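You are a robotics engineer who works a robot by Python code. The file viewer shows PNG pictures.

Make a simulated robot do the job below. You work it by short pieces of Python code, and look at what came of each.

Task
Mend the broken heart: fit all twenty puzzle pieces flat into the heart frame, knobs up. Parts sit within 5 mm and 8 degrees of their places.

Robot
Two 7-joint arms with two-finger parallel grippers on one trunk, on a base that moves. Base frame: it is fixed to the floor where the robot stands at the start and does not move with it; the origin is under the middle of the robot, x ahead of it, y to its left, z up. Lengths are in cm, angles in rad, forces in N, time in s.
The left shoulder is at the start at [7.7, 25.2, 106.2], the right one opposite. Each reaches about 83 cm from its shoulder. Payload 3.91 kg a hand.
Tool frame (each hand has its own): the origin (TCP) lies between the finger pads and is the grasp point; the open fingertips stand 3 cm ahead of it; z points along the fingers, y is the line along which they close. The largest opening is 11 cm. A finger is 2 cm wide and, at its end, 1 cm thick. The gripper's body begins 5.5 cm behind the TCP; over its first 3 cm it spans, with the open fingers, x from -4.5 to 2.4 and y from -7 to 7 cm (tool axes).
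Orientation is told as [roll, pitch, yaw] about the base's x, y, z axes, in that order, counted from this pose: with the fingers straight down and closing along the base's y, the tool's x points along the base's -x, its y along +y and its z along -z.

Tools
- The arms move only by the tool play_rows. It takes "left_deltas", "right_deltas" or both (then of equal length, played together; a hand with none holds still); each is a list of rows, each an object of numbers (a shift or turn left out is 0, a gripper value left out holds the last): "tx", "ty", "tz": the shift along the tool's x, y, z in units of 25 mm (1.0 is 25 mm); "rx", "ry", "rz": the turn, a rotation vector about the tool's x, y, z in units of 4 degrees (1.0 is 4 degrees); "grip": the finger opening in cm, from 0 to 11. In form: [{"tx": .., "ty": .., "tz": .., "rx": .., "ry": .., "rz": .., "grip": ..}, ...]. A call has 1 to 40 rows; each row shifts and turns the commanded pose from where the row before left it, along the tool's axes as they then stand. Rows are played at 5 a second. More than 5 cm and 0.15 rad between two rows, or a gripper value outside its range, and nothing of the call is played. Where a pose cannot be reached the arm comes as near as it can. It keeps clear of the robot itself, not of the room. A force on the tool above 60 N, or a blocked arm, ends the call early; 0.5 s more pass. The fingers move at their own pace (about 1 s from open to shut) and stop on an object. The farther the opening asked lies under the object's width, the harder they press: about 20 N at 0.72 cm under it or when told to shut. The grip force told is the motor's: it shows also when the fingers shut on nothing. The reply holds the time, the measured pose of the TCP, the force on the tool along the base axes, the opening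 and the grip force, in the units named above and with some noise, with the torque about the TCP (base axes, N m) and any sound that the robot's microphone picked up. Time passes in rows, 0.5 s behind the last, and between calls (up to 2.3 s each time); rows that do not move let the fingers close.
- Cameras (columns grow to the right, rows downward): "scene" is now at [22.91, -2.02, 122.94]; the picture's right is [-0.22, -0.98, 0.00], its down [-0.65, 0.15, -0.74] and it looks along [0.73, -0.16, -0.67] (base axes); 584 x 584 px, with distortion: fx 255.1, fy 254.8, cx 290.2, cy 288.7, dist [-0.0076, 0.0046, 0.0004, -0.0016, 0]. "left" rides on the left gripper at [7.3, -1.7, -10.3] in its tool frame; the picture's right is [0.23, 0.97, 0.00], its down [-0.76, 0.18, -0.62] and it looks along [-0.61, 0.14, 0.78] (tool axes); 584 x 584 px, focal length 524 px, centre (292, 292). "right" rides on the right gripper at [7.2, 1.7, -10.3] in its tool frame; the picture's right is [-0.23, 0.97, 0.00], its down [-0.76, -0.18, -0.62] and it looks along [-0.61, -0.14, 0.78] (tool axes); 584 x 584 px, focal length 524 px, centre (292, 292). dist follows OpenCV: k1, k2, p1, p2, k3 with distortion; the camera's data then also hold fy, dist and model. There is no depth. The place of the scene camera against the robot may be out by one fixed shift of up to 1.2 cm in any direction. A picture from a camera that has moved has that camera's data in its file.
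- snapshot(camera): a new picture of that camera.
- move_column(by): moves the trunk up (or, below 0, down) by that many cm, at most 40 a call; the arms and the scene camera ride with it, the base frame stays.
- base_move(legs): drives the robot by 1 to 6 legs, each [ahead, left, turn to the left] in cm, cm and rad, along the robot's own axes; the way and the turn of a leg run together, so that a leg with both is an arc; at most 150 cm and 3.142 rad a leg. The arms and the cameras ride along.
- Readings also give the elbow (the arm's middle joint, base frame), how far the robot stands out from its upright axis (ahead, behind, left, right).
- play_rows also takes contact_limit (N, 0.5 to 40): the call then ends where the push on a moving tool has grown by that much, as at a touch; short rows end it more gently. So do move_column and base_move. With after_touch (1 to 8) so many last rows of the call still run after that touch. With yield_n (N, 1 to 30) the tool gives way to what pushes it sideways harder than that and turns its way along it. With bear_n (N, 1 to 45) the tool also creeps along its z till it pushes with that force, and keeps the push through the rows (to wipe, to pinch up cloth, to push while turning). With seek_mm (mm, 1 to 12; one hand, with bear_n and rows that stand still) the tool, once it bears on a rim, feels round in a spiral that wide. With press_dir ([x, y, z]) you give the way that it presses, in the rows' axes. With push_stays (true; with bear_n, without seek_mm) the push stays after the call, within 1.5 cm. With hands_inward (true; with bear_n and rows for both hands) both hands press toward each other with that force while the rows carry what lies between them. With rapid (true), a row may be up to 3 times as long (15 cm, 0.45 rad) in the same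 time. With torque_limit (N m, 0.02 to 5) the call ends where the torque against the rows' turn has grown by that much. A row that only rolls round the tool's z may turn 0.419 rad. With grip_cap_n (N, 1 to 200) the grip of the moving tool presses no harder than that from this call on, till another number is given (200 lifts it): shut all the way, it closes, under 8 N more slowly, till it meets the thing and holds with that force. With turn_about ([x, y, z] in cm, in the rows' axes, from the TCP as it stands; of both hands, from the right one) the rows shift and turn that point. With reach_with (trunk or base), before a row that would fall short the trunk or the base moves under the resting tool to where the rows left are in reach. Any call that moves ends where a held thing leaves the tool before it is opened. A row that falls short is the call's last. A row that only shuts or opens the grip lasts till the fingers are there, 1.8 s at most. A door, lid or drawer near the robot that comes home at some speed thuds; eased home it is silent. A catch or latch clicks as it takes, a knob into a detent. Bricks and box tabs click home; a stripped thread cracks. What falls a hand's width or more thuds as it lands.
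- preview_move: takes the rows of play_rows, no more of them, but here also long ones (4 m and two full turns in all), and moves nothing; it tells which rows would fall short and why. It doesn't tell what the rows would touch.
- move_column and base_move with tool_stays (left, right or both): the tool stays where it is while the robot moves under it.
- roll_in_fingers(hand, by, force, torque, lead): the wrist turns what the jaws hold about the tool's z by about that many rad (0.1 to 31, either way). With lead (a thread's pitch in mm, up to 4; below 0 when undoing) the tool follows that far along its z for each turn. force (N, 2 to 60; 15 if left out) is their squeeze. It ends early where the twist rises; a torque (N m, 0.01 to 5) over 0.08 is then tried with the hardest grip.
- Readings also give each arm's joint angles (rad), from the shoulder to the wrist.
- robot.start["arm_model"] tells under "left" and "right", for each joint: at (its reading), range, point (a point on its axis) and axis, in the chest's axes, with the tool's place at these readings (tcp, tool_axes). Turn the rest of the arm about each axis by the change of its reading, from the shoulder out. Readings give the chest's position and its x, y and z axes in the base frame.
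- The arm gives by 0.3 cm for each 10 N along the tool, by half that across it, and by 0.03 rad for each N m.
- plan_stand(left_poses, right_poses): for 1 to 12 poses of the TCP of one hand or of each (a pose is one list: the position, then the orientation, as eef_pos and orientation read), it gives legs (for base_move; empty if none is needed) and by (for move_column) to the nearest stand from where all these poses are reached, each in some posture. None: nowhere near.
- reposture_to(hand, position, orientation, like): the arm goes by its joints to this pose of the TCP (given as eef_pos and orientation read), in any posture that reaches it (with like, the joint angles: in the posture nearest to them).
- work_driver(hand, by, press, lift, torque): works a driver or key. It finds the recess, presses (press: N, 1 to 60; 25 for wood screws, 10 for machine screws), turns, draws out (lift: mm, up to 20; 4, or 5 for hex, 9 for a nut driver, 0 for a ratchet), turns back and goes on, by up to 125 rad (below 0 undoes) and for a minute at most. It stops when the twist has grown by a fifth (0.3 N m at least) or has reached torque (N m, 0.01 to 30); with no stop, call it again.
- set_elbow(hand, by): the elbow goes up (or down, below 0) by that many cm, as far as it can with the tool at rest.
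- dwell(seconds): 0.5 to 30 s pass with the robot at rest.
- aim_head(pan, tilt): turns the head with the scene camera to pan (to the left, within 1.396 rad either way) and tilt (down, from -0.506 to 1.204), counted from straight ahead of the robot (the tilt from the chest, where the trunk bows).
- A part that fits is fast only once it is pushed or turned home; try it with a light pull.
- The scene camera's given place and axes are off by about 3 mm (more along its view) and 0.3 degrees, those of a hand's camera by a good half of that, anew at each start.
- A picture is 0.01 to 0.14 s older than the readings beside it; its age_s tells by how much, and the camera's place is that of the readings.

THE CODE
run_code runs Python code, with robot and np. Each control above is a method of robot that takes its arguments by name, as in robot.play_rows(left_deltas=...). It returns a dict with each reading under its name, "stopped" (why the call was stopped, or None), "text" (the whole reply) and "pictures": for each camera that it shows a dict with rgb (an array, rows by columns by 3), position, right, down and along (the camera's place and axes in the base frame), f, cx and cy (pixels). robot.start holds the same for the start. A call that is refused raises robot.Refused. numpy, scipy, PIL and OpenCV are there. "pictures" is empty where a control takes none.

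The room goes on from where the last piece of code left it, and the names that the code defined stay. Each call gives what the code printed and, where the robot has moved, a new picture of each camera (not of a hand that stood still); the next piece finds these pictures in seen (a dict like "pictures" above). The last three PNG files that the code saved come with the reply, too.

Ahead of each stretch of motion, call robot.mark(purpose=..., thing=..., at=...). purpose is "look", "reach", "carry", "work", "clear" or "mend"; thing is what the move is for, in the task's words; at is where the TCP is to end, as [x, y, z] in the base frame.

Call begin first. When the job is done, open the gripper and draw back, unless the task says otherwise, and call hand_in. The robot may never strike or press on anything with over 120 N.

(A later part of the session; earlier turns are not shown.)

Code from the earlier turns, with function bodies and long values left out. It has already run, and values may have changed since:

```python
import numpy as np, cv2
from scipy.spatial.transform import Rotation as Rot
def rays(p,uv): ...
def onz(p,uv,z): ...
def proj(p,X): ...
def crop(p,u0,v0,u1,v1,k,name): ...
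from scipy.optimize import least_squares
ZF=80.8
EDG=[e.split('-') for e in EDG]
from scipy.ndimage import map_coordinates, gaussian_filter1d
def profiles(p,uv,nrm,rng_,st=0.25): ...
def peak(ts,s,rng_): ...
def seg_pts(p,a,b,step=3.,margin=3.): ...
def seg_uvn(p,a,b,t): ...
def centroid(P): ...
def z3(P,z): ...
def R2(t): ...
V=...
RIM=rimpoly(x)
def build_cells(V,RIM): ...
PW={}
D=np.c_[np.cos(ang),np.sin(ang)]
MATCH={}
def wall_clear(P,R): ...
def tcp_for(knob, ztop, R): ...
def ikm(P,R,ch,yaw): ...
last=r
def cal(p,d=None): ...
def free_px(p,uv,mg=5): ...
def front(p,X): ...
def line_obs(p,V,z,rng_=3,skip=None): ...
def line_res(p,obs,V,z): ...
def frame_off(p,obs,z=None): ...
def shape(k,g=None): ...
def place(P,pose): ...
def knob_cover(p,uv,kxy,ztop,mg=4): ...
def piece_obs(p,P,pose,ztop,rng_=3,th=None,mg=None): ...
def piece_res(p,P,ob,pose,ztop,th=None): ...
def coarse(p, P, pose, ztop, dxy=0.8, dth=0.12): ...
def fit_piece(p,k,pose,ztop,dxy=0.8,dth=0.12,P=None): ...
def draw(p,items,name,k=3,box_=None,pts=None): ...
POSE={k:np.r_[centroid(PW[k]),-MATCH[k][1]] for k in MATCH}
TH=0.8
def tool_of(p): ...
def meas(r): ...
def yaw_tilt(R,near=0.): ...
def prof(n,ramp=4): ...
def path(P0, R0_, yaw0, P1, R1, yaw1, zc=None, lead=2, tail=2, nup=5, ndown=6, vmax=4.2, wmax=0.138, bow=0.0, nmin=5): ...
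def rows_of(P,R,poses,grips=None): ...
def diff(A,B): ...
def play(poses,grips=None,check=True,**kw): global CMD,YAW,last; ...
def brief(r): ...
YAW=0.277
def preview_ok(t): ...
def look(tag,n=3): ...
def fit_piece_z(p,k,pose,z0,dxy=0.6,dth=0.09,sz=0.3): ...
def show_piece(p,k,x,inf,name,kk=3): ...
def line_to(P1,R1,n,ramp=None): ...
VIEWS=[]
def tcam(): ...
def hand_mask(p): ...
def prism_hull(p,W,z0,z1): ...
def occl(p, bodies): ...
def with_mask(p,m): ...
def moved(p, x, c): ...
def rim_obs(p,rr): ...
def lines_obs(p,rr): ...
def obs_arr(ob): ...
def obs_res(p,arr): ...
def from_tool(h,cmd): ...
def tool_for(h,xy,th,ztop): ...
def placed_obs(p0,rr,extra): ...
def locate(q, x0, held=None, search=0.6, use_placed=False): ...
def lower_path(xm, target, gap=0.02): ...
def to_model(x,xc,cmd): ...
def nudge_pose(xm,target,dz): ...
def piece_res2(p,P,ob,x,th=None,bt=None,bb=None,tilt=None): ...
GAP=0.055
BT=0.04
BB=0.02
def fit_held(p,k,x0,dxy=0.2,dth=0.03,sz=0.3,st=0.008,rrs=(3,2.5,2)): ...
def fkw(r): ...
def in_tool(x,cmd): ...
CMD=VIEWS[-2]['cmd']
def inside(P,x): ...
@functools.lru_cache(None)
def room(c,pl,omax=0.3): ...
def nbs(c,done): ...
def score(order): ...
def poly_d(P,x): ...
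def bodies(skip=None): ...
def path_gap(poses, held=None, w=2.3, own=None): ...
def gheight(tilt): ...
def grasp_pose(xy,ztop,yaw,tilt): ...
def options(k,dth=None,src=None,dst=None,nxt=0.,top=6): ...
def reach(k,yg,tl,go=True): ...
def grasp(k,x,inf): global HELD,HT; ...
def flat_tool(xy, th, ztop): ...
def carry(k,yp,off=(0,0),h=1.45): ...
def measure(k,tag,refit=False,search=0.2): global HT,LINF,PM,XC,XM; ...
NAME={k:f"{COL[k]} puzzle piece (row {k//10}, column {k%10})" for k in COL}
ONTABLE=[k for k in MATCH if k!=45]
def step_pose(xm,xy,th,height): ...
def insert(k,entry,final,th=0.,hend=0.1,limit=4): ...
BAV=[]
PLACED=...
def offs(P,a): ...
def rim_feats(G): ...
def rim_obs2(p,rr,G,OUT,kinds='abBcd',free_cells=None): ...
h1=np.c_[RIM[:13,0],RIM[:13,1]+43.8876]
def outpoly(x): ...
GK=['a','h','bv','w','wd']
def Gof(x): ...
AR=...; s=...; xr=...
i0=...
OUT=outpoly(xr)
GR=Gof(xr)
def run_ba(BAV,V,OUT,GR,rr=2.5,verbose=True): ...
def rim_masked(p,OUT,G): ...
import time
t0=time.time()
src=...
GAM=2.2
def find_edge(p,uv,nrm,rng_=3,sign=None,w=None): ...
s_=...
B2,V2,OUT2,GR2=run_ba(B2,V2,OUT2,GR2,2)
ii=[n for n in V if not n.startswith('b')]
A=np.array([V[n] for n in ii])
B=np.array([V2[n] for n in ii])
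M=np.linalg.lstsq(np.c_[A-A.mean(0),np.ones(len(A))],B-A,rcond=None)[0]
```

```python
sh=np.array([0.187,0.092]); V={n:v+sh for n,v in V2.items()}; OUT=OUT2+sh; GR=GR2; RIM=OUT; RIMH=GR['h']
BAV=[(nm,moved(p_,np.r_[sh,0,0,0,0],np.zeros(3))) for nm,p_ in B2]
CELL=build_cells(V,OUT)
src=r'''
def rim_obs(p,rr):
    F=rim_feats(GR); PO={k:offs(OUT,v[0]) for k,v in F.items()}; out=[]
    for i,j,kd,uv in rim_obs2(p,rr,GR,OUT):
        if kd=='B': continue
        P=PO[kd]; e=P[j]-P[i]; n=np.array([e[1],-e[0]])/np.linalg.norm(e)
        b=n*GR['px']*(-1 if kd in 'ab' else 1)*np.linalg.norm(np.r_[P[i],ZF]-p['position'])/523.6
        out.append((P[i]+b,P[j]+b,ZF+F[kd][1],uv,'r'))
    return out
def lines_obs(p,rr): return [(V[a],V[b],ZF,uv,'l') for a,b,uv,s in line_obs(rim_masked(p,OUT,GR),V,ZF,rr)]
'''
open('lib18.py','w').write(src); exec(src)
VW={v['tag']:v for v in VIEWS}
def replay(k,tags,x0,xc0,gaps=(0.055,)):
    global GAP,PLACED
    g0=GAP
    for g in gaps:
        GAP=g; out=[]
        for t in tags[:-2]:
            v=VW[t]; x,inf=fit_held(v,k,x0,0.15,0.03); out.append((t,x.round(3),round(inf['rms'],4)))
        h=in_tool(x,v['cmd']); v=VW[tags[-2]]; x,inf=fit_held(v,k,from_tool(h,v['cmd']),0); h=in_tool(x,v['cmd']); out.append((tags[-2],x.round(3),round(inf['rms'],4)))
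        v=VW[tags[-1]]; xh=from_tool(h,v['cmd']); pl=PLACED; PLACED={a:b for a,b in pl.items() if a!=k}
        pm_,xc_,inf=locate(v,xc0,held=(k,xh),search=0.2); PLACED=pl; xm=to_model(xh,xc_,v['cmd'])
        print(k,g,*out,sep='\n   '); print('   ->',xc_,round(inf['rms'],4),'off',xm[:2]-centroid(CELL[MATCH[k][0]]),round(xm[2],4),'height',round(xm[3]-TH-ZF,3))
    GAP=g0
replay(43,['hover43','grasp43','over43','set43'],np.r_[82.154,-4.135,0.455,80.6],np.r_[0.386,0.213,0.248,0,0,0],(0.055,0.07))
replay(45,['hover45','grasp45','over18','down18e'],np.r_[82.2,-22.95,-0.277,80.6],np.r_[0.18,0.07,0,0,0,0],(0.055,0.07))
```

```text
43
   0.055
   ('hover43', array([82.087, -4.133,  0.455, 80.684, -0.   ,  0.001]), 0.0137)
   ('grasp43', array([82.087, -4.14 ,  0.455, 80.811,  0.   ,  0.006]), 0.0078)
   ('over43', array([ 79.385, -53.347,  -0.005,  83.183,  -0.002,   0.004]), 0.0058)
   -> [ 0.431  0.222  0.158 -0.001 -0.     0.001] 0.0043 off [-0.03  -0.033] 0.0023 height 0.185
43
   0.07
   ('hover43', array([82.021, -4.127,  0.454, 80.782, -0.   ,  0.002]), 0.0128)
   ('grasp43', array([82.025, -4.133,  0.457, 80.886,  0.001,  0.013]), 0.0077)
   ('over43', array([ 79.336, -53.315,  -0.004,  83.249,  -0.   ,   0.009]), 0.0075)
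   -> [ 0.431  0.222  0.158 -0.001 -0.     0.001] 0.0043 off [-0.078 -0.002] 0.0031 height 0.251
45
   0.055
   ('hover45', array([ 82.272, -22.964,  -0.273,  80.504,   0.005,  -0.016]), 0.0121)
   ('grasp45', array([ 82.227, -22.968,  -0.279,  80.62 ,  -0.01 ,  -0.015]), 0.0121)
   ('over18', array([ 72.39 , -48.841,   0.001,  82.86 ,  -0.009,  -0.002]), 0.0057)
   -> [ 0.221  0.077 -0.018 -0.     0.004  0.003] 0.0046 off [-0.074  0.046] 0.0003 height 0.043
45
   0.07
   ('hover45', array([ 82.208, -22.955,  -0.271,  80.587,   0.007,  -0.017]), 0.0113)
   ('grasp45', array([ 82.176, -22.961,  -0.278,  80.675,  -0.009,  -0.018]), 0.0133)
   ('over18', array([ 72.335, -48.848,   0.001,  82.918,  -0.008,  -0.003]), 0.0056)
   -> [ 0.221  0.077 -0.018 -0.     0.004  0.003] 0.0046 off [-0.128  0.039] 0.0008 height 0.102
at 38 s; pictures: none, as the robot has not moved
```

```python
src=r'''
def chroma_edge(p,uv,n,rr,cin):
    # where the colour leaves that of the piece (cin), light and shade aside
    ts,pr=profiles(p,uv,n,rr+1); lin=(np.clip(pr,1,None)/255)**GAM
    ins=np.median(lin[:,ts<-rr],axis=1); ins/=np.linalg.norm(ins,axis=1,keepdims=True)
    res=lin-(lin*ins[:,None]).sum(2,keepdims=True)*ins[:,None]; m=np.linalg.norm(res,axis=2)
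    d=gaussian_filter1d(m,2.5,axis=1,order=1,mode='nearest'); d/=d.max(1,keepdims=True)
    # the first clear rise from the inside
    off=np.zeros(len(uv)); st=np.zeros(len(uv))
    for i in range(len(uv)):
        c=[j for j in range(1,len(ts)-1) if abs(ts[j])<=rr and d[i,j]>=d[i,j-1] and d[i,j]>d[i,j+1] and d[i,j]>0.4]
        if c: j=c[0]; a,b,c_=d[i,j-1:j+2]; off[i]=ts[j]+0.25*0.5*(a-c_)/(a-2*b+c_); st[i]=m[i].max()*1000
    return off,st
'''
open('lib19.py','w').write(src); exec(src)
def edge_table(p,k,x,rr=3,chroma=True,name=None):
    global find_edge
    fe=find_edge
    if chroma: find_edge=lambda p,uv,n,r,**kw: chroma_edge(p,uv,n,r,None)
    try:
        P=shape(k); x=np.array(x,float)
        for it in range(3):
            ob=[o for o in piece_obs(p,P,x[:3],x[3],rr,mg=3) if o[5]!=1]
            s=least_squares(lambda y:piece_res2(p,P,ob,np.r_[y[:3],x[3]],TH,BT,BB)-y[3],np.r_[x[:3],0],loss='soft_l1',f_scale=0.01); x[:3]=s.x[:3]
    finally: find_edge=fe
    I=np.array([o[0] for o in ob]); K=np.array([o[5] for o in ob]); d=s.fun
    print(k,x,'g',round(GAP-s.x[3],3),[(int(i),int(K[I==i][0]),int((I==i).sum()),round(float(np.median(d[I==i])),3)) for i in sorted(set(I))])
    if name: W=place(P,x[:3]); draw(p,[(z3(W,x[3]),(0,255,255)),(z3(W,x[3]-TH),(0,0,255))],name,5,pts=[o[3] for o in ob])
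    return x
pB=dict(BAV)['open43']; pB=with_mask(pB,np.zeros((584,584),np.uint8))
x=edge_table(pB,43,np.r_[centroid(CELL[5])+[0.1,-0.05],0,ZF+TH],name='a.png'); print(x[:2]-centroid(CELL[5]))
pA=with_mask(dict(BAV)['open18'],np.zeros((584,584),np.uint8))
x=edge_table(pA,45,np.r_[centroid(CELL[18])+[0,0.08],0,ZF+TH],name='b.png'); print(x[:2]-centroid(CELL[18]))
edge_table(VW['hover43'],43,np.r_[82.15,-4.13,0.455,80.58],chroma=False);edge_table(VW['hover45'],45,np.r_[82.2,-22.96,-0.277,80.55],chroma=False);
```

```text
43 [ 79.848 -53.21    0.002  81.6  ] g 0.025 [(0, 0, 25, -0.001), (1, 2, 11, 0.005), (2, 2, 68, -0.0), (3, 0, 7, 0.002), (4, 0, 2, -0.011), (5, 0, 3, 0.007)]
[ 0.125 -0.028]
45 [ 72.624 -48.363   0.005  81.6  ] g 0.037 [(0, 2, 14, 0.067), (1, 2, 45, -0.002), (2, 0, 15, -0.003), (3, 0, 4, 0.015), (4, 0, 2, 0.036), (5, 0, 17, -0.007)]
[0.001 0.077]
43 [82.158 -4.141  0.455 80.58 ] g 0.037 [(0, 0, 32, -0.001), (1, 2, 8, 0.004), (2, 2, 57, -0.001), (3, 0, 12, 0.021), (4, 0, 13, -0.017), (5, 0, 13, 0.007)]
45 [ 82.245 -22.952  -0.276  80.55 ] g 0.05 [(0, 2, 11, 0.001), (1, 2, 35, 0.006), (2, 2, 13, -0.022), (3, 0, 17, -0.011), (4, 0, 27, 0.012), (5, 0, 22, -0.018)]
at 38 s; pictures: a.png, b.png
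```

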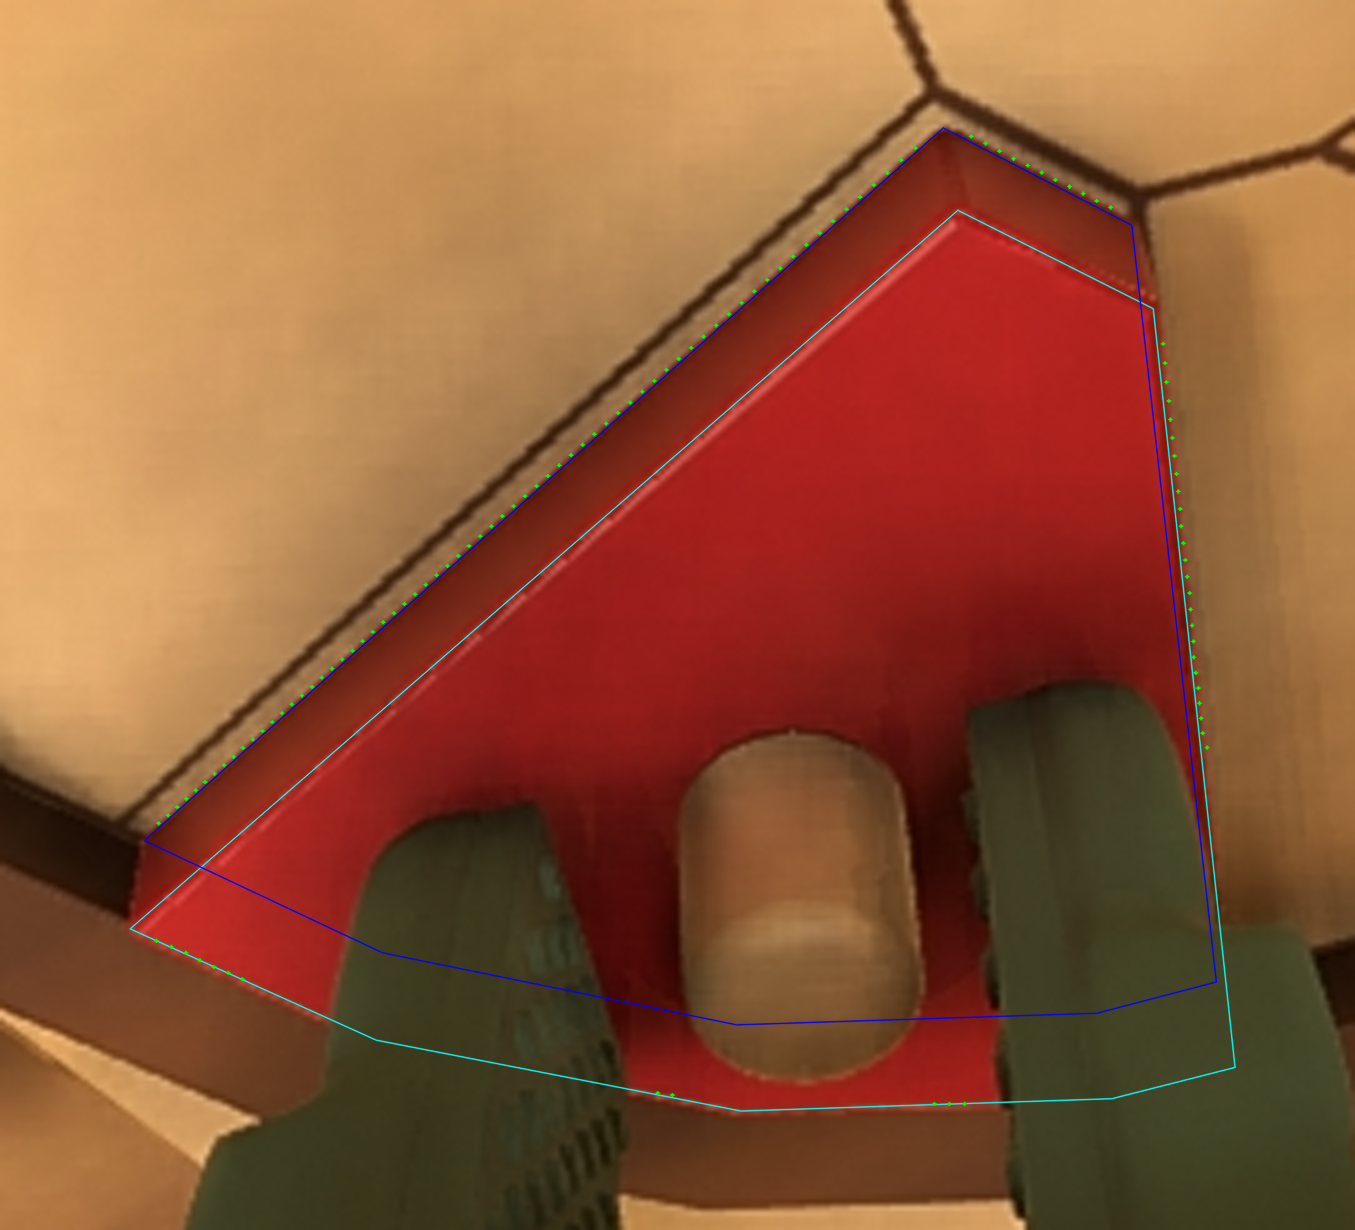

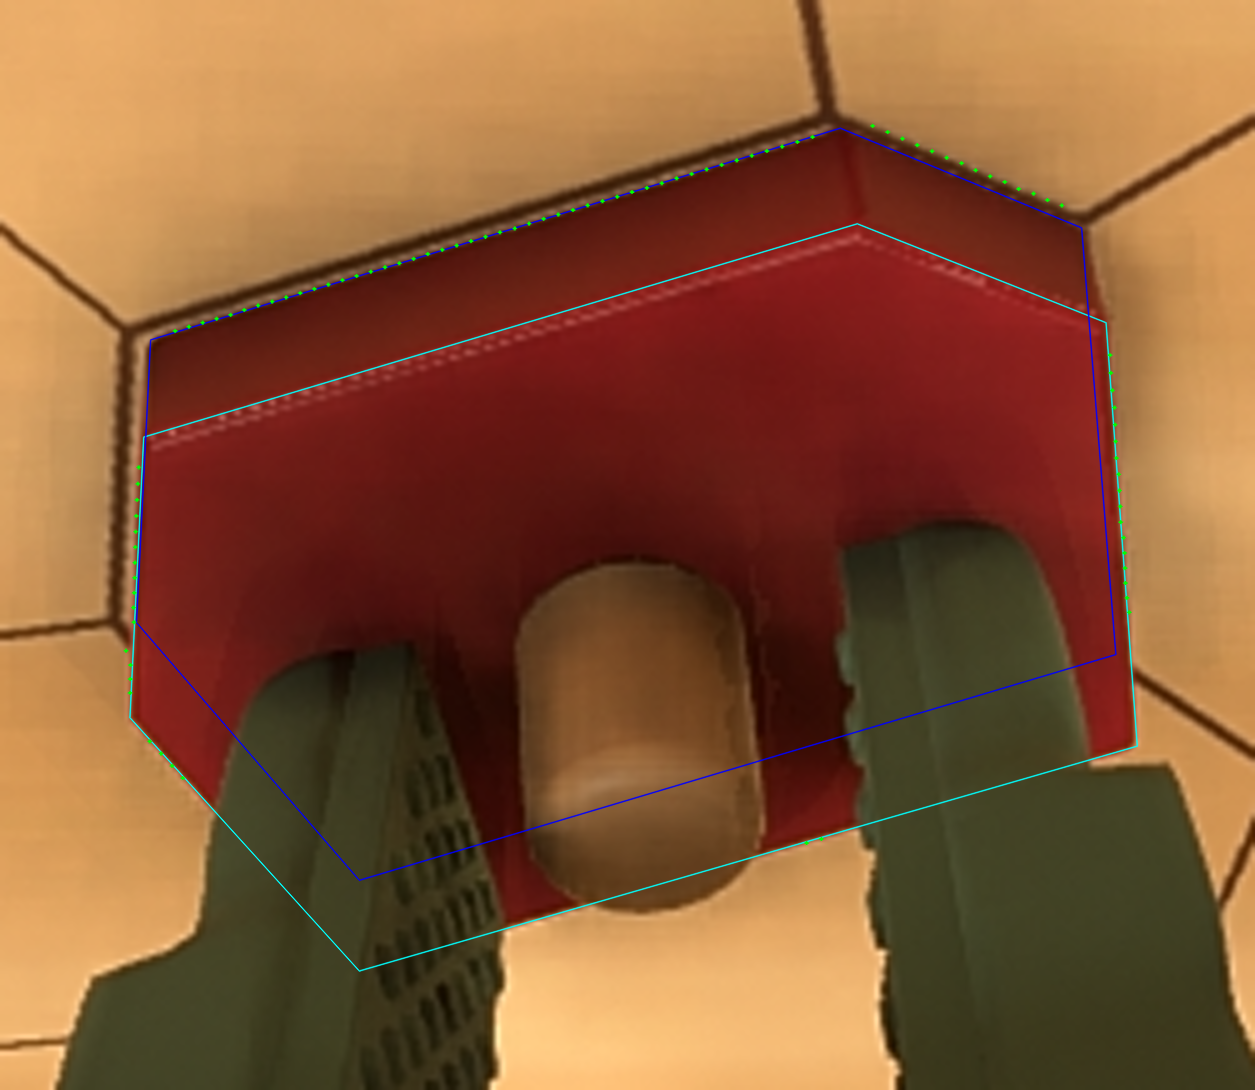

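```python
GAP=0.04
PLACED[43]=np.r_[centroid(CELL[5])+[0.11,-0.02],0.002,ZF+TH]; PLACED[45]=np.r_[centroid(CELL[18])+[0,0.077],0.003,ZF+TH]
XC=np.array([0.42,0.17,0.05,0,0,0]); ZTC=80.55
src=r'''
def normals(P):
    e=np.roll(P,-1,0)-P; L=np.linalg.norm(e,axis=1,keepdims=True); return np.c_[e[:,1],-e[:,0]]/L
def sat(A,B):
    na,nb=normals(A),normals(B)
    return max(((B@na.T).min(0)-(A*na).sum(1)).max(),((A@nb.T).min(0)-(B*nb).sum(1)).max())
def gaps(k,pose,placed=None):
    placed=PLACED if placed is None else placed
    W=place(shape(k),pose); wall=offs(OUT,0.05); g={}
    d=min(min(-poly_d(wall,v) for v in W),poly_d(W,wall[0]))
    if d<0.6: g['rim']=d
    for a,b in placed.items():
        if a!=k and np.linalg.norm(b[:2]-pose[:2])<9:
            d=sat(W,place(shape(a),b[:3]))
            if d<0.6: g[MATCH[a][0]]=d
    return g
def best_entry(k,omax=0.3,cap=0.25):
    c=centroid(CELL[MATCH[k][0]]); from scipy.optimize import minimize
    def f(o):
        g=np.array(list(gaps(k,np.r_[c+o[:2],o[2]]).values())+[cap]); r=np.linalg.norm(o[:2])
        return 0.01*np.log(np.exp(-g/0.01).sum())+0.15*r+3*max(0,r-omax)+2.0*abs(o[2])
    s=min((minimize(f,np.r_[0.1*d,0],method='Nelder-Mead',options=dict(xatol=2e-3,fatol=1e-4,initial_simplex=np.r_[0.1*d,0]+np.array([[0,0,0],[.05,0,0],[0,.05,0],[0,0,.004]]))) for d in D[::120]),key=lambda s:s.fun)
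    return s.x[:2],s.x[2],{a:round(float(b),2) for a,b in gaps(k,np.r_[c+s.x[:2],s.x[2]]).items()}
def best_final(k,want,keep=0.03):
    # as near to the wanted offset as the neighbours allow
    c=centroid(CELL[MATCH[k][0]]); from scipy.optimize import minimize
    f=lambda o: np.sum((o[:2]-want)**2)+9*o[2]**2+30*sum(max(0,keep-g)**2 for g in gaps(k,np.r_[c+o[:2],o[2]]).values())
    s=minimize(f,np.r_[want,0],method='Nelder-Mead',options=dict(xatol=1e-3,fatol=1e-7,initial_simplex=np.r_[want,0]+np.array([[0,0,0],[.03,0,0],[0,.03,0],[0,0,.004]])))
    return s.x[:2],s.x[2],{a:round(float(b),2) for a,b in gaps(k,np.r_[c+s.x[:2],s.x[2]]).items()}
def outward(k,a):
    d=centroid(CELL[MATCH[k][0]])-centroid(CELL[19]); return a*d/max(np.linalg.norm(d),1e-6)
def carry(k,yp,off=(0,0),h=1.4):
    tgt=centroid(CELL[MATCH[k][0]])+off
    P1,R1=flat_tool(tgt-XC[:2],-XC[5],ZF-XC[2]+TH+h)
    for bow in (0,2,4,6,8):
        ps=path(*CMD,YAW,P1+[0,0,1.2],R1,yp,zc=87.6,lead=1,tail=0,ndown=5,bow=bow)
        if min(wall_clear(*p) for p in ps)>=min(1.5,wall_clear(*ps[-1])-0.1,wall_clear(*CMD)-0.1): break
    ps[-1]=(ps[-1][0]-[0,0,0.3],R1); ps+=[(P1+[0,0,dz],R1) for dz in (0.4,0.12,0)]
    g=path_gap(ps,k,1.2); print('carry',k,len(ps),'rows, bow',bow,'gap',g); assert g[0]>0.3
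    robot.mark(purpose="carry",thing=NAME[k]+" to its place in the heart frame",at=(P1-[0,0,h]).round(1).tolist())
    r=play(ps); brief(r)
    return measure(k,f'over{k}',refit=True,search=0.7)
def go_to(k,off,th,h,n=2,tag='low',**kw):
    c=centroid(CELL[MATCH[k][0]]); r=play(line_to(*step_pose(XM,c+off,th,h),n),check=False,**kw); brief(r)
    return measure(k,f'{tag}{k}')
def offnow(k): return XM[:2]-centroid(CELL[MATCH[k][0]])
def gapsnow(k): return {a:round(float(b),2) for a,b in gaps(k,XM[:3]).items()}
'''
open('lib20.py','w').write(src); exec(src)
for k in MATCH:
    if k in ONTABLE: POSE[k][:2]=centroid(PW[k])+[0.15,-0.5]
print(options(44),best_entry(44),best_final(44,outward(44,0.04)),sep='\n')
o=options(44)[0]; x,inf=reach(44,o[1],o[2])
```

```text
[(1.8, 0.0, 0.2, 0.65, 3.01), (1.88, -0.15, 0.3, 0.5, 3.01), (1.93, -0.1, 0.3, 0.55, 3.3), (1.99, -0.05, 0.3, 0.6, 3.59), (1.99, -0.3, 0.4, 0.35, 3.06), (2.03, -0.05, 0.2, 0.6, 2.71)]
(array([0.027, 0.025]), np.float64(9.689176636392235e-06), {'rim': 0.12, 18: 0.12})
(array([ 0.002, -0.04 ]), np.float64(0.0), {'rim': 0.05, 18: 0.19})
reach 44 16 rows, bow 0 gap (0.45, ('finger-knob', 43, 0))
t 42.0 pos [80.94, -13.33, 87.99] meas-cmd [ 0.06 -0.16 -0.06] [-0.004 -0.002  0.   ] F [0.6, 0.0, -0.1] w 2.27 0.0 q [0.91, 0.74, -0.57, 1.78, 0.74, -1.76, 1.06] el [61.42, -38.67, 99.95] chest [22.84, -7.56, 120.75]
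seen [ 81.993 -13.16   -0.688  80.692   0.001  -0.018] expected [ 82.151 -13.167  -0.646] 108 0.0126
at 42 s; pictures: scene, right, a.png
```

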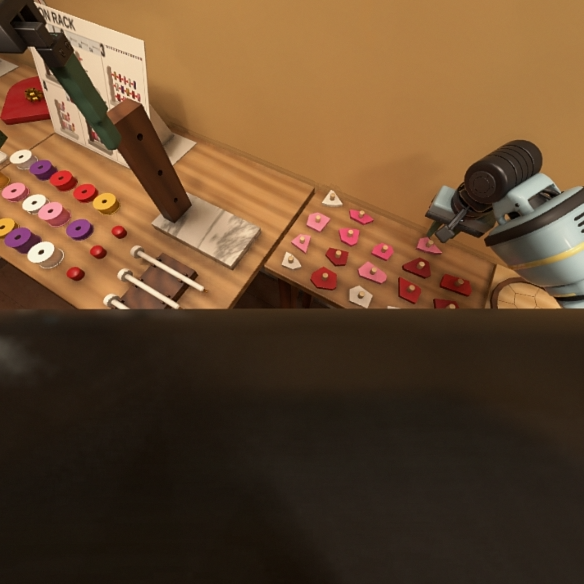

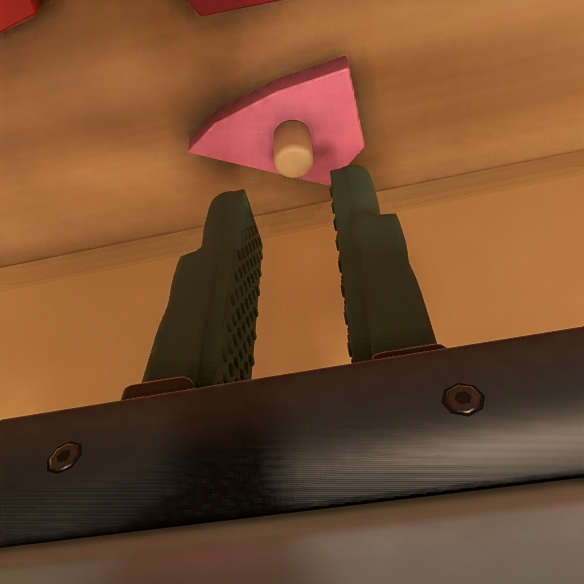

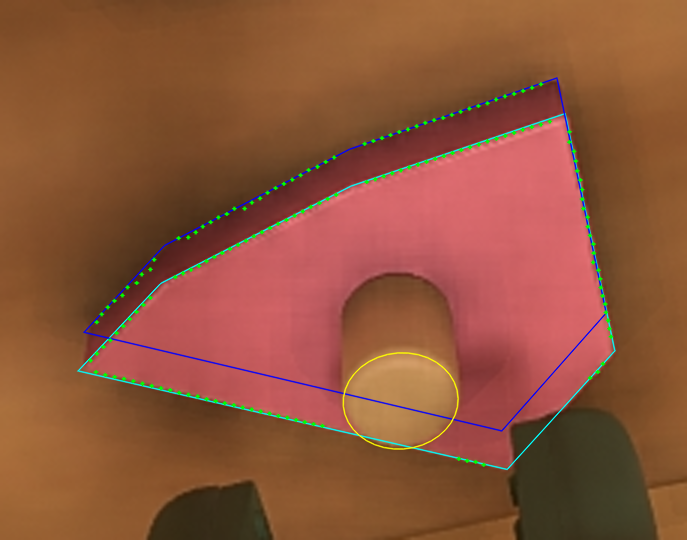

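```python
x2=grasp(44,x,inf)
q=VIEWS[-1]; x3,inf3=fit_held(q,44,x2,0); show_piece(q,44,x3,inf3,'a.png',5)
crop(VIEWS[-2],170,40,390,200,6,'b.png')
edge_table(q,44,x3[:4],chroma=False); edge_table(VIEWS[-2],44,x[:4],chroma=False); print(fkw(last)[0]-CMD[0],fkw(VIEWS[-2]['rd'])[0]-VIEWS[-2]['cmd'][0]); print(shape(44))
```

```text
t 43.6 pos [81.61, -13.11, 84.23] meas-cmd [0.09 0.05 0.04] [-0.004 -0.     0.   ] F [0.4, 0.1, -0.4] w 1.16 15.5 q [0.87, 0.72, -0.59, 1.7, 0.7, -1.66, 1.03] el [60.78, -38.42, 99.24] chest [22.84, -7.55, 120.75]
held [ 81.955 -13.174  -0.686  80.684  -0.003  -0.002] 97 0.013
44 [ 81.958 -13.176  -0.684  80.681] g 0.038 [(0, 0, 14, -0.001), (2, 0, 23, -0.002), (3, 2, 26, 0.002), (4, 2, 24, -0.003), (5, 2, 12, -0.0)]
44 [ 81.997 -13.162  -0.689  80.692] g 0.036 [(0, 0, 31, 0.001), (1, 0, 4, 0.017), (2, 0, 24, -0.006), (3, 2, 21, 0.006), (4, 2, 20, 0.002), (5, 2, 10, -0.024)]
[ 0.075  0.028 -0.03 ] [ 0.072  0.06  -0.045]
[[ 2.21  -3.089]
 [ 1.338  2.267]
 [-0.731  2.565]
 [-2.959  0.519]
 [-1.272 -1.163]
 [ 0.706 -2.609]]
at 44 s; pictures: scene, right, a.png, b.png
```

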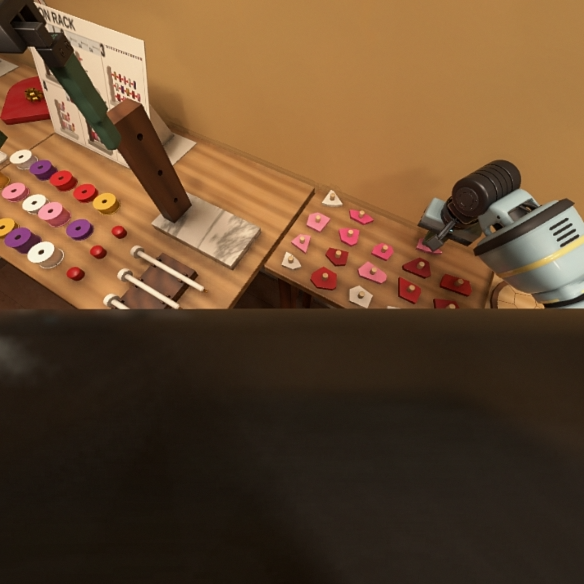

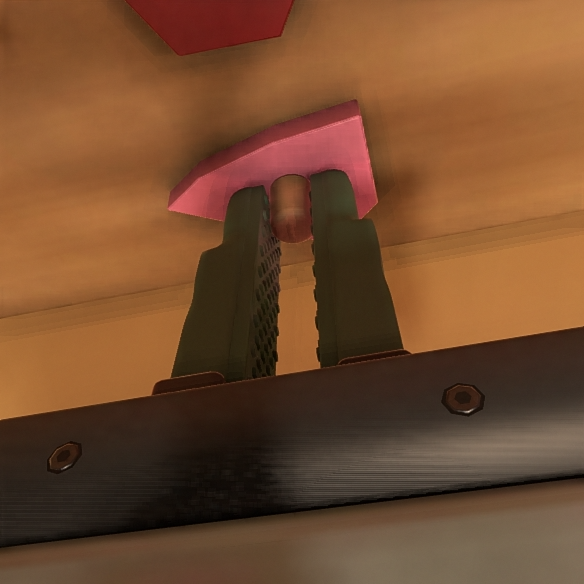

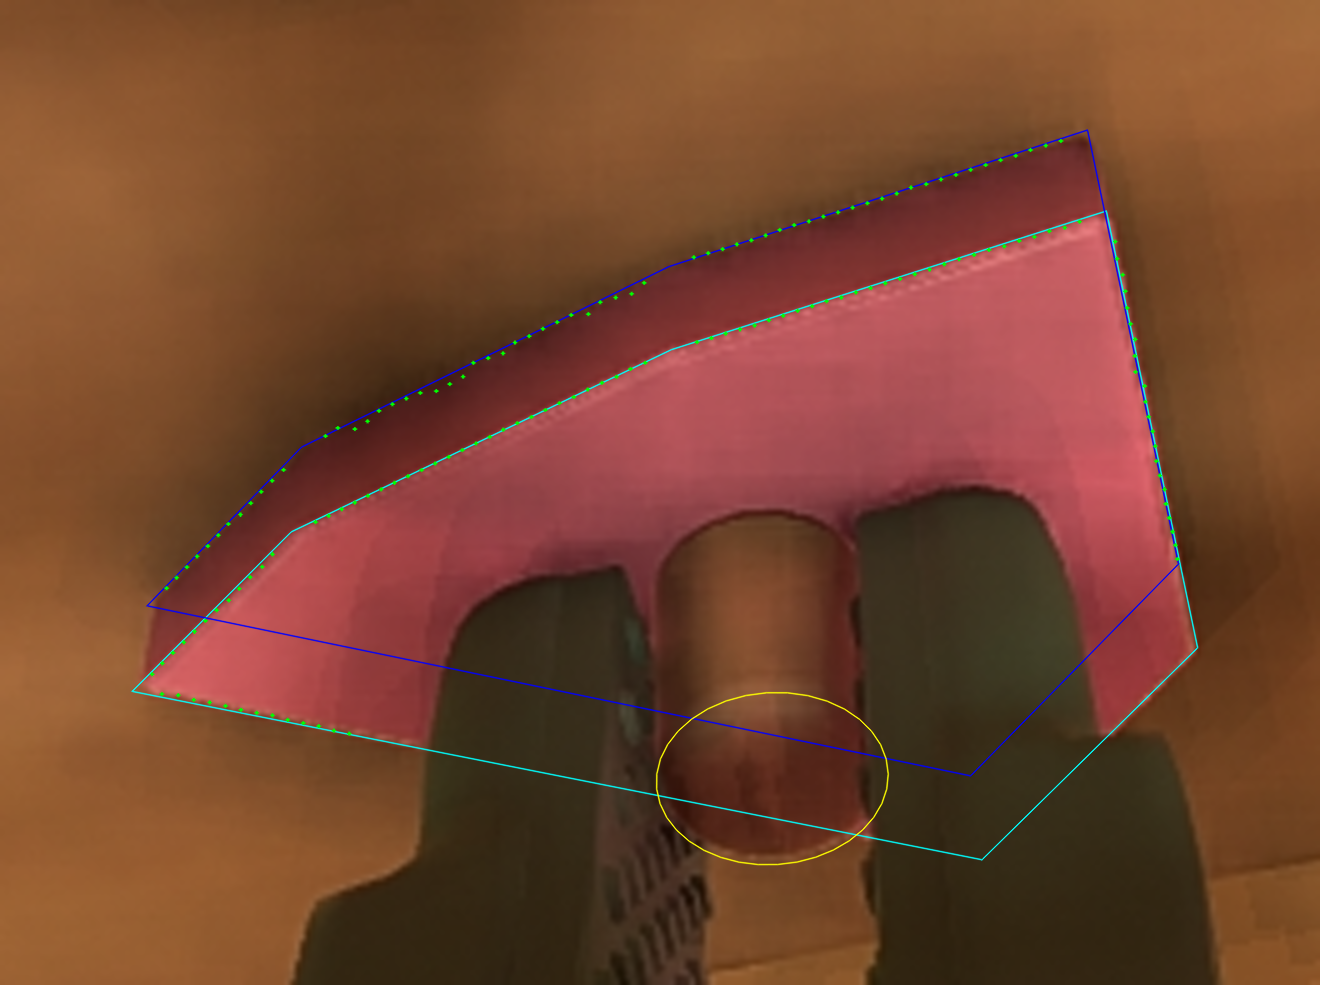

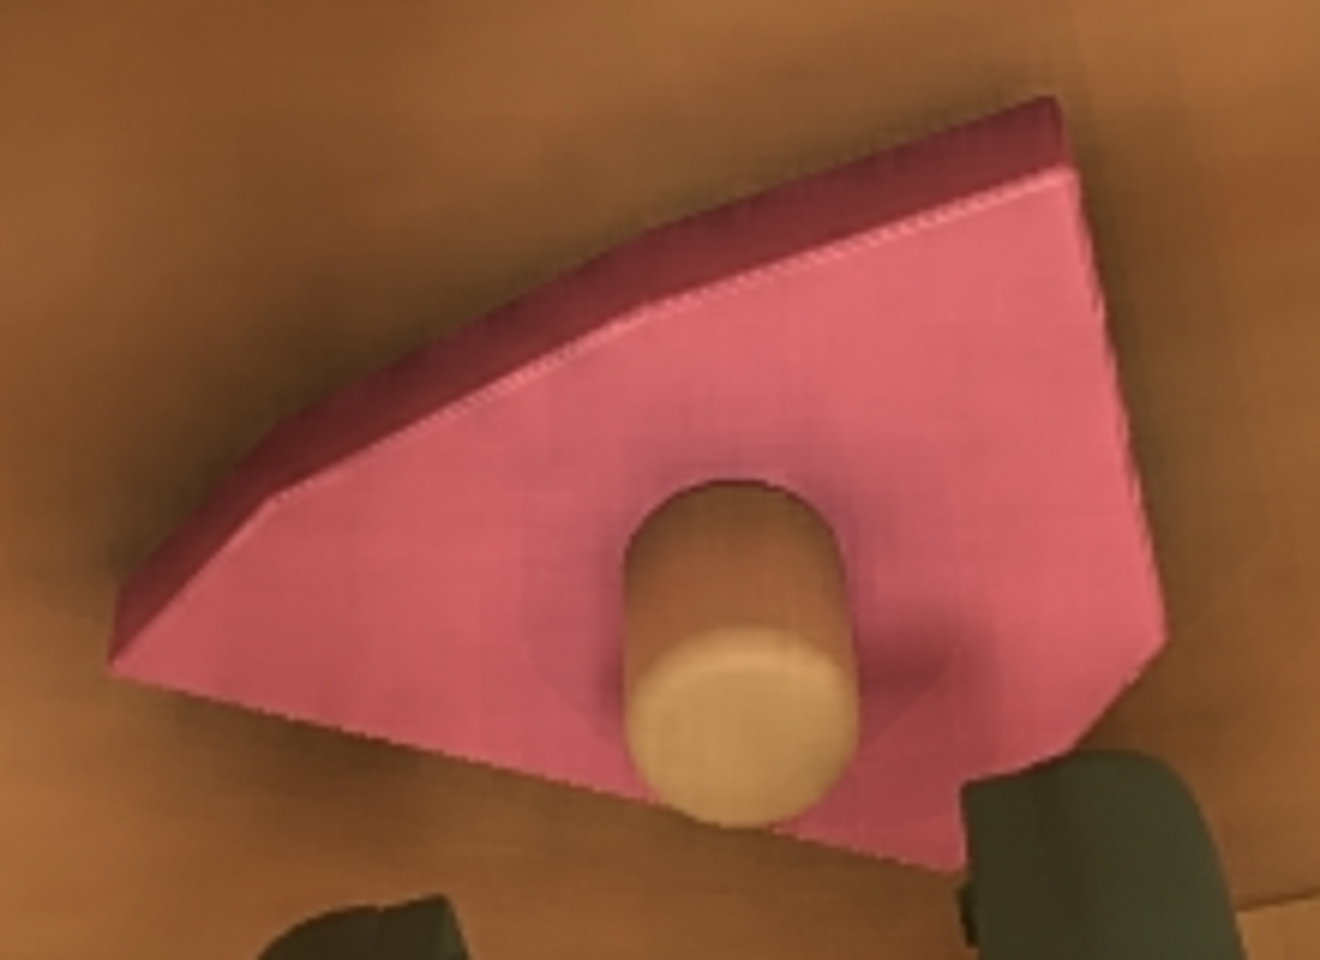

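```python
e,eth,eg=best_entry(44); f,fth,fg=best_final(44,outward(44,0.05))
xm=carry(44,0.69,e); print(gapsnow(44))
xm=go_to(44,e,eth,0.85,3); print(e,gapsnow(44))
```

```text
carry 44 19 rows, bow 0 gap (0.97, ('piece-knob', 45, 13))
t 48.1 pos [71.2, -54.2, 86.62] meas-cmd [ 0.05 -0.06  0.16] [-0.002  0.004 -0.002] F [0.2, -0.2, 0.4] w 1.16 15.8 q [0.73, 1.98, -1.38, 1.8, 2.11, -0.44, -0.64] el [50.04, -57.86, 130.0] chest [22.82, -7.57, 120.81]
in hand [-0.004 -0.008 -0.002  0.005] [ 0.    -0.002] 97 0.0061
over44 xc [ 0.495 -0.078  0.028 -0.001  0.004 -0.004] lines 122 rim 180 rms 0.0075 sig [0.01  0.011 0.02 ] | off [ 0.094 -0.231] turn -0.0059 height 1.383
{'rim': -0.12, 18: 0.36}
t 48.9 pos [71.24, -53.92, 86.05] meas-cmd [ 0.15 -0.03  0.12] [-0.001  0.002 -0.001] F [0.0, 0.0, -0.5] w 1.16 16.0 q [0.73, 1.96, -1.38, 1.8, 2.1, -0.43, -0.64] el [50.21, -57.45, 129.51] chest [22.82, -7.57, 120.81]
low44 xc [ 0.437 -0.132  0.072  0.     0.004 -0.   ] lines 104 rim 184 rms 0.0068 sig [0.012 0.015 0.022] | off [-0.031 -0.029] turn 0.0038 height 0.894
[0.027 0.025] {'rim': 0.04, 18: 0.19}
at 49 s; pictures: scene, right, b.png
```

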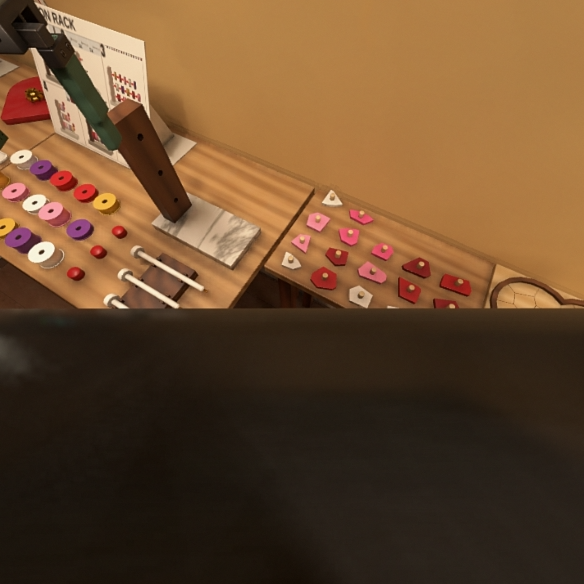

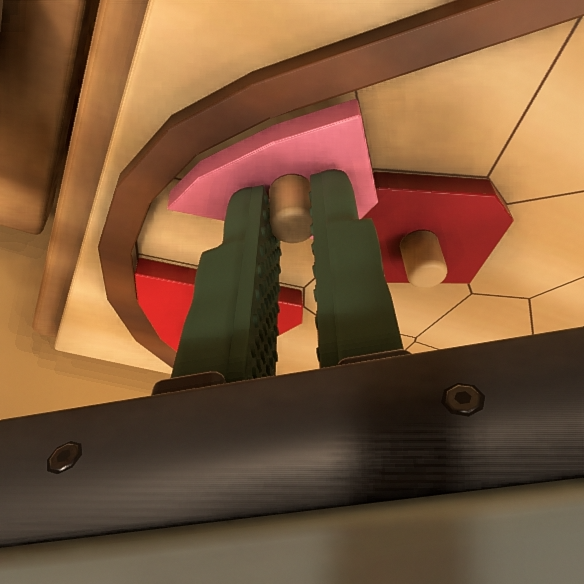

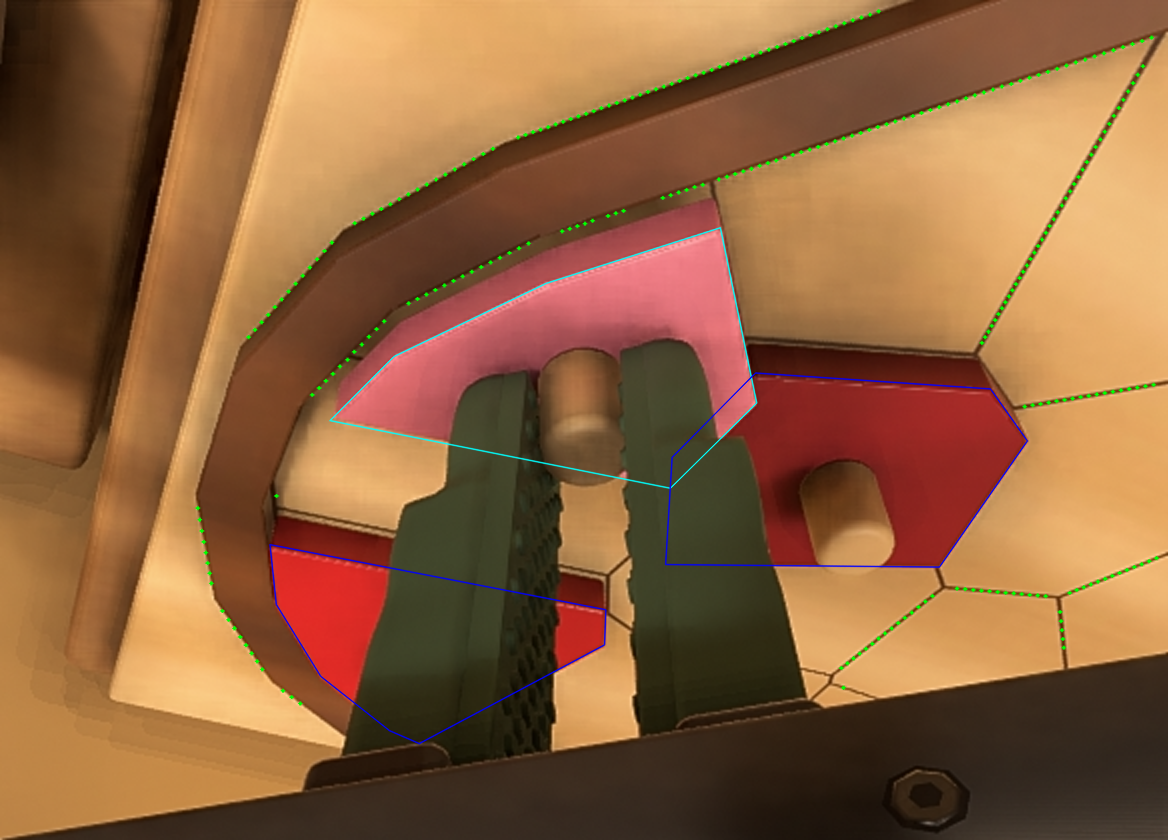

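```python
src=r'''
def sink(k,e,eth,f,fth,hend=0.12,limit=4,ff=(0.0,0.0)):
    c=centroid(CELL[MATCH[k][0]]); xm=XM; h=xm[3]-TH-ZF; e=c+e+ff; f=c+f+ff
    if h>1.15: L=[(xm[:2]+0.7*(e-xm[:2]),xm[2]+0.7*(eth-xm[2]),h-0.5*(h-0.95)),(e,eth,0.95),(e,eth,0.65)]
    else: L=[(e,eth,h-0.05),(e,eth,min(h-0.25,0.62))]
    L+=[(e+0.3*(f-e),eth,0.35),(e+0.8*(f-e),fth,0.18),(f,fth,hend)]
    r=play([step_pose(xm,*a) for a in L],contact_limit=limit,check=False); brief(r)
    return measure(k,f'down{k}')
'''
open('lib21.py','w').write(src); exec(src)
xm=sink(44,e,eth,f,fth,ff=(0.015,0.02)); print(f,gapsnow(44))
```

```text
t 50.2 pos [71.35, -53.87, 85.42] meas-cmd [0.21 0.02 0.27] [-0.001  0.002  0.003] F [-0.2, -0.1, -0.1] w 1.16 16.2 q [0.72, 1.95, -1.39, 1.78, 2.09, -0.42, -0.64] el [50.69, -57.59, 128.9] chest [22.82, -7.57, 120.81]
down44 xc [ 0.508 -0.134  0.144 -0.     0.005  0.003] lines 92 rim 154 rms 0.0064 sig [0.013 0.018 0.023] | off [ 0.087 -0.032] turn 0.0035 height 0.192
[ 0.002 -0.05 ] {'rim': 0.09, 18: 0.18}
at 50 s; pictures: scene, right, b.png
```

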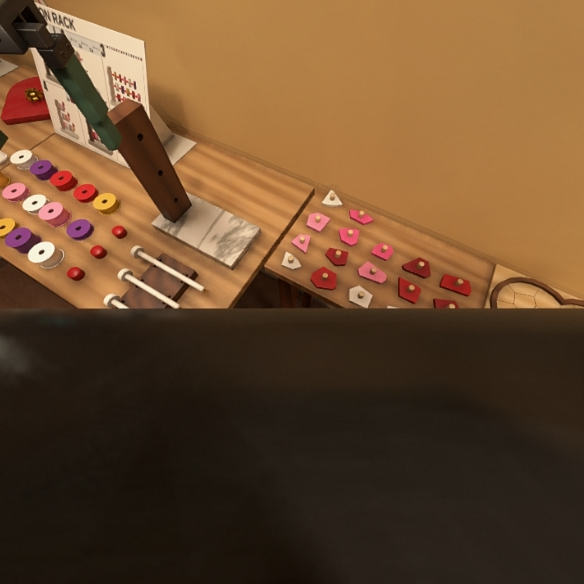

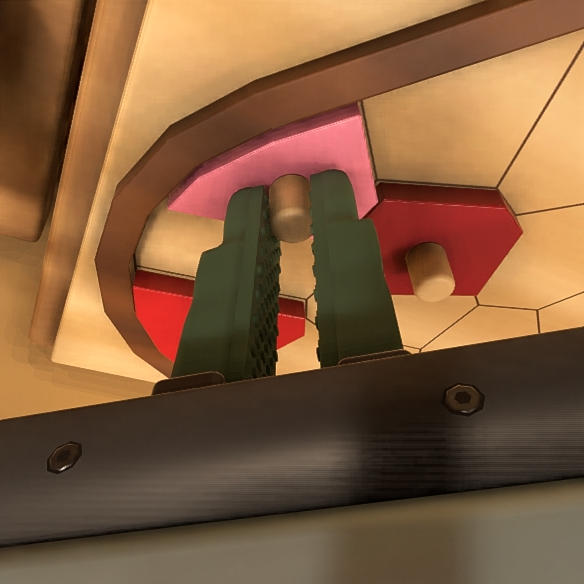

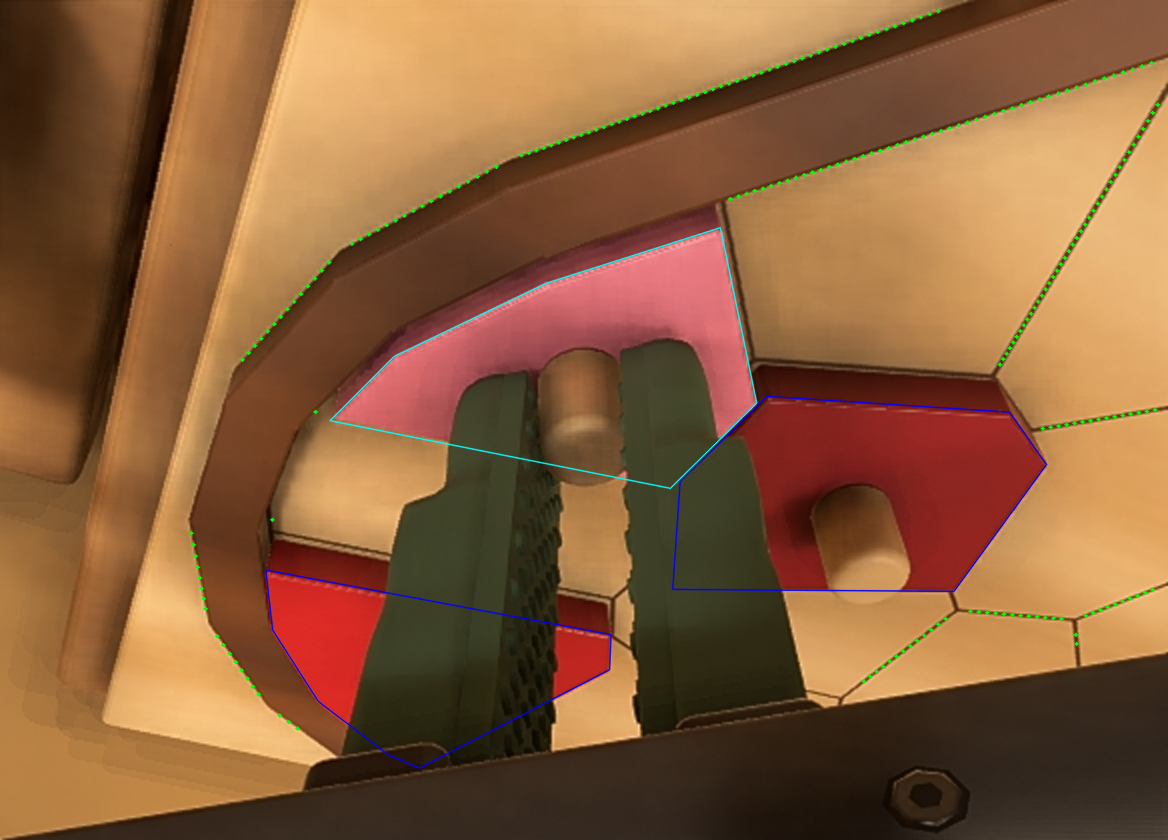

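```python
src=r'''
def done(k):
    PLACED[k]=np.r_[XM[:3],ZF+TH]; print('placed',k,'in',MATCH[k][0],offnow(k),round(XM[2],4),gapsnow(k),'count',len(PLACED))
    robot.mark(purpose="clear",thing=NAME[k],at=(CMD[0]+[0,0,5]).round(1).tolist())
def release():
    r=play([CMD],[2.3],check=False); return r
'''
open('lib22.py','w').write(src); exec(src)
xm=go_to(44,np.array([-0.015,-0.03]),0,0.06,2,'set'); print(gapsnow(44),options(14,nxt=-1.0),best_entry(14))
```

```text
t 50.9 pos [71.31, -53.86, 85.39] meas-cmd [0.28 0.02 0.37] [-0.001 -0.005 -0.003] F [1.7, -0.3, 4.7] w 1.16 15.9 q [0.72, 1.95, -1.39, 1.78, 2.09, -0.41, -0.63] el [50.47, -57.77, 129.16] chest [22.8, -7.55, 120.82]
set44 xc [ 0.599 -0.122  0.237 -0.     0.     0.002] lines 92 rim 155 rms 0.0062 sig [0.013 0.019 0.025] | off [ 0.082 -0.018] turn -0.0016 height 0.153
{'rim': 0.09, 18: 0.16} [(3.87, 1.5, 0.0, -1.17, 12.36), (3.87, 1.45, 0.0, -1.22, 12.46), (3.87, 1.55, 0.0, -1.12, 12.28), (3.87, 1.4, 0.0, -1.27, 12.58), (3.87, 1.6, 0.0, -1.07, 12.22), (3.87, 1.35, 0.0, -1.32, 12.71)] (array([-0.157,  0.255]), np.float64(1.0049163531370531e-06), {'rim': 0.16, 18: 0.16})
at 51 s; pictures: scene, b.png
```

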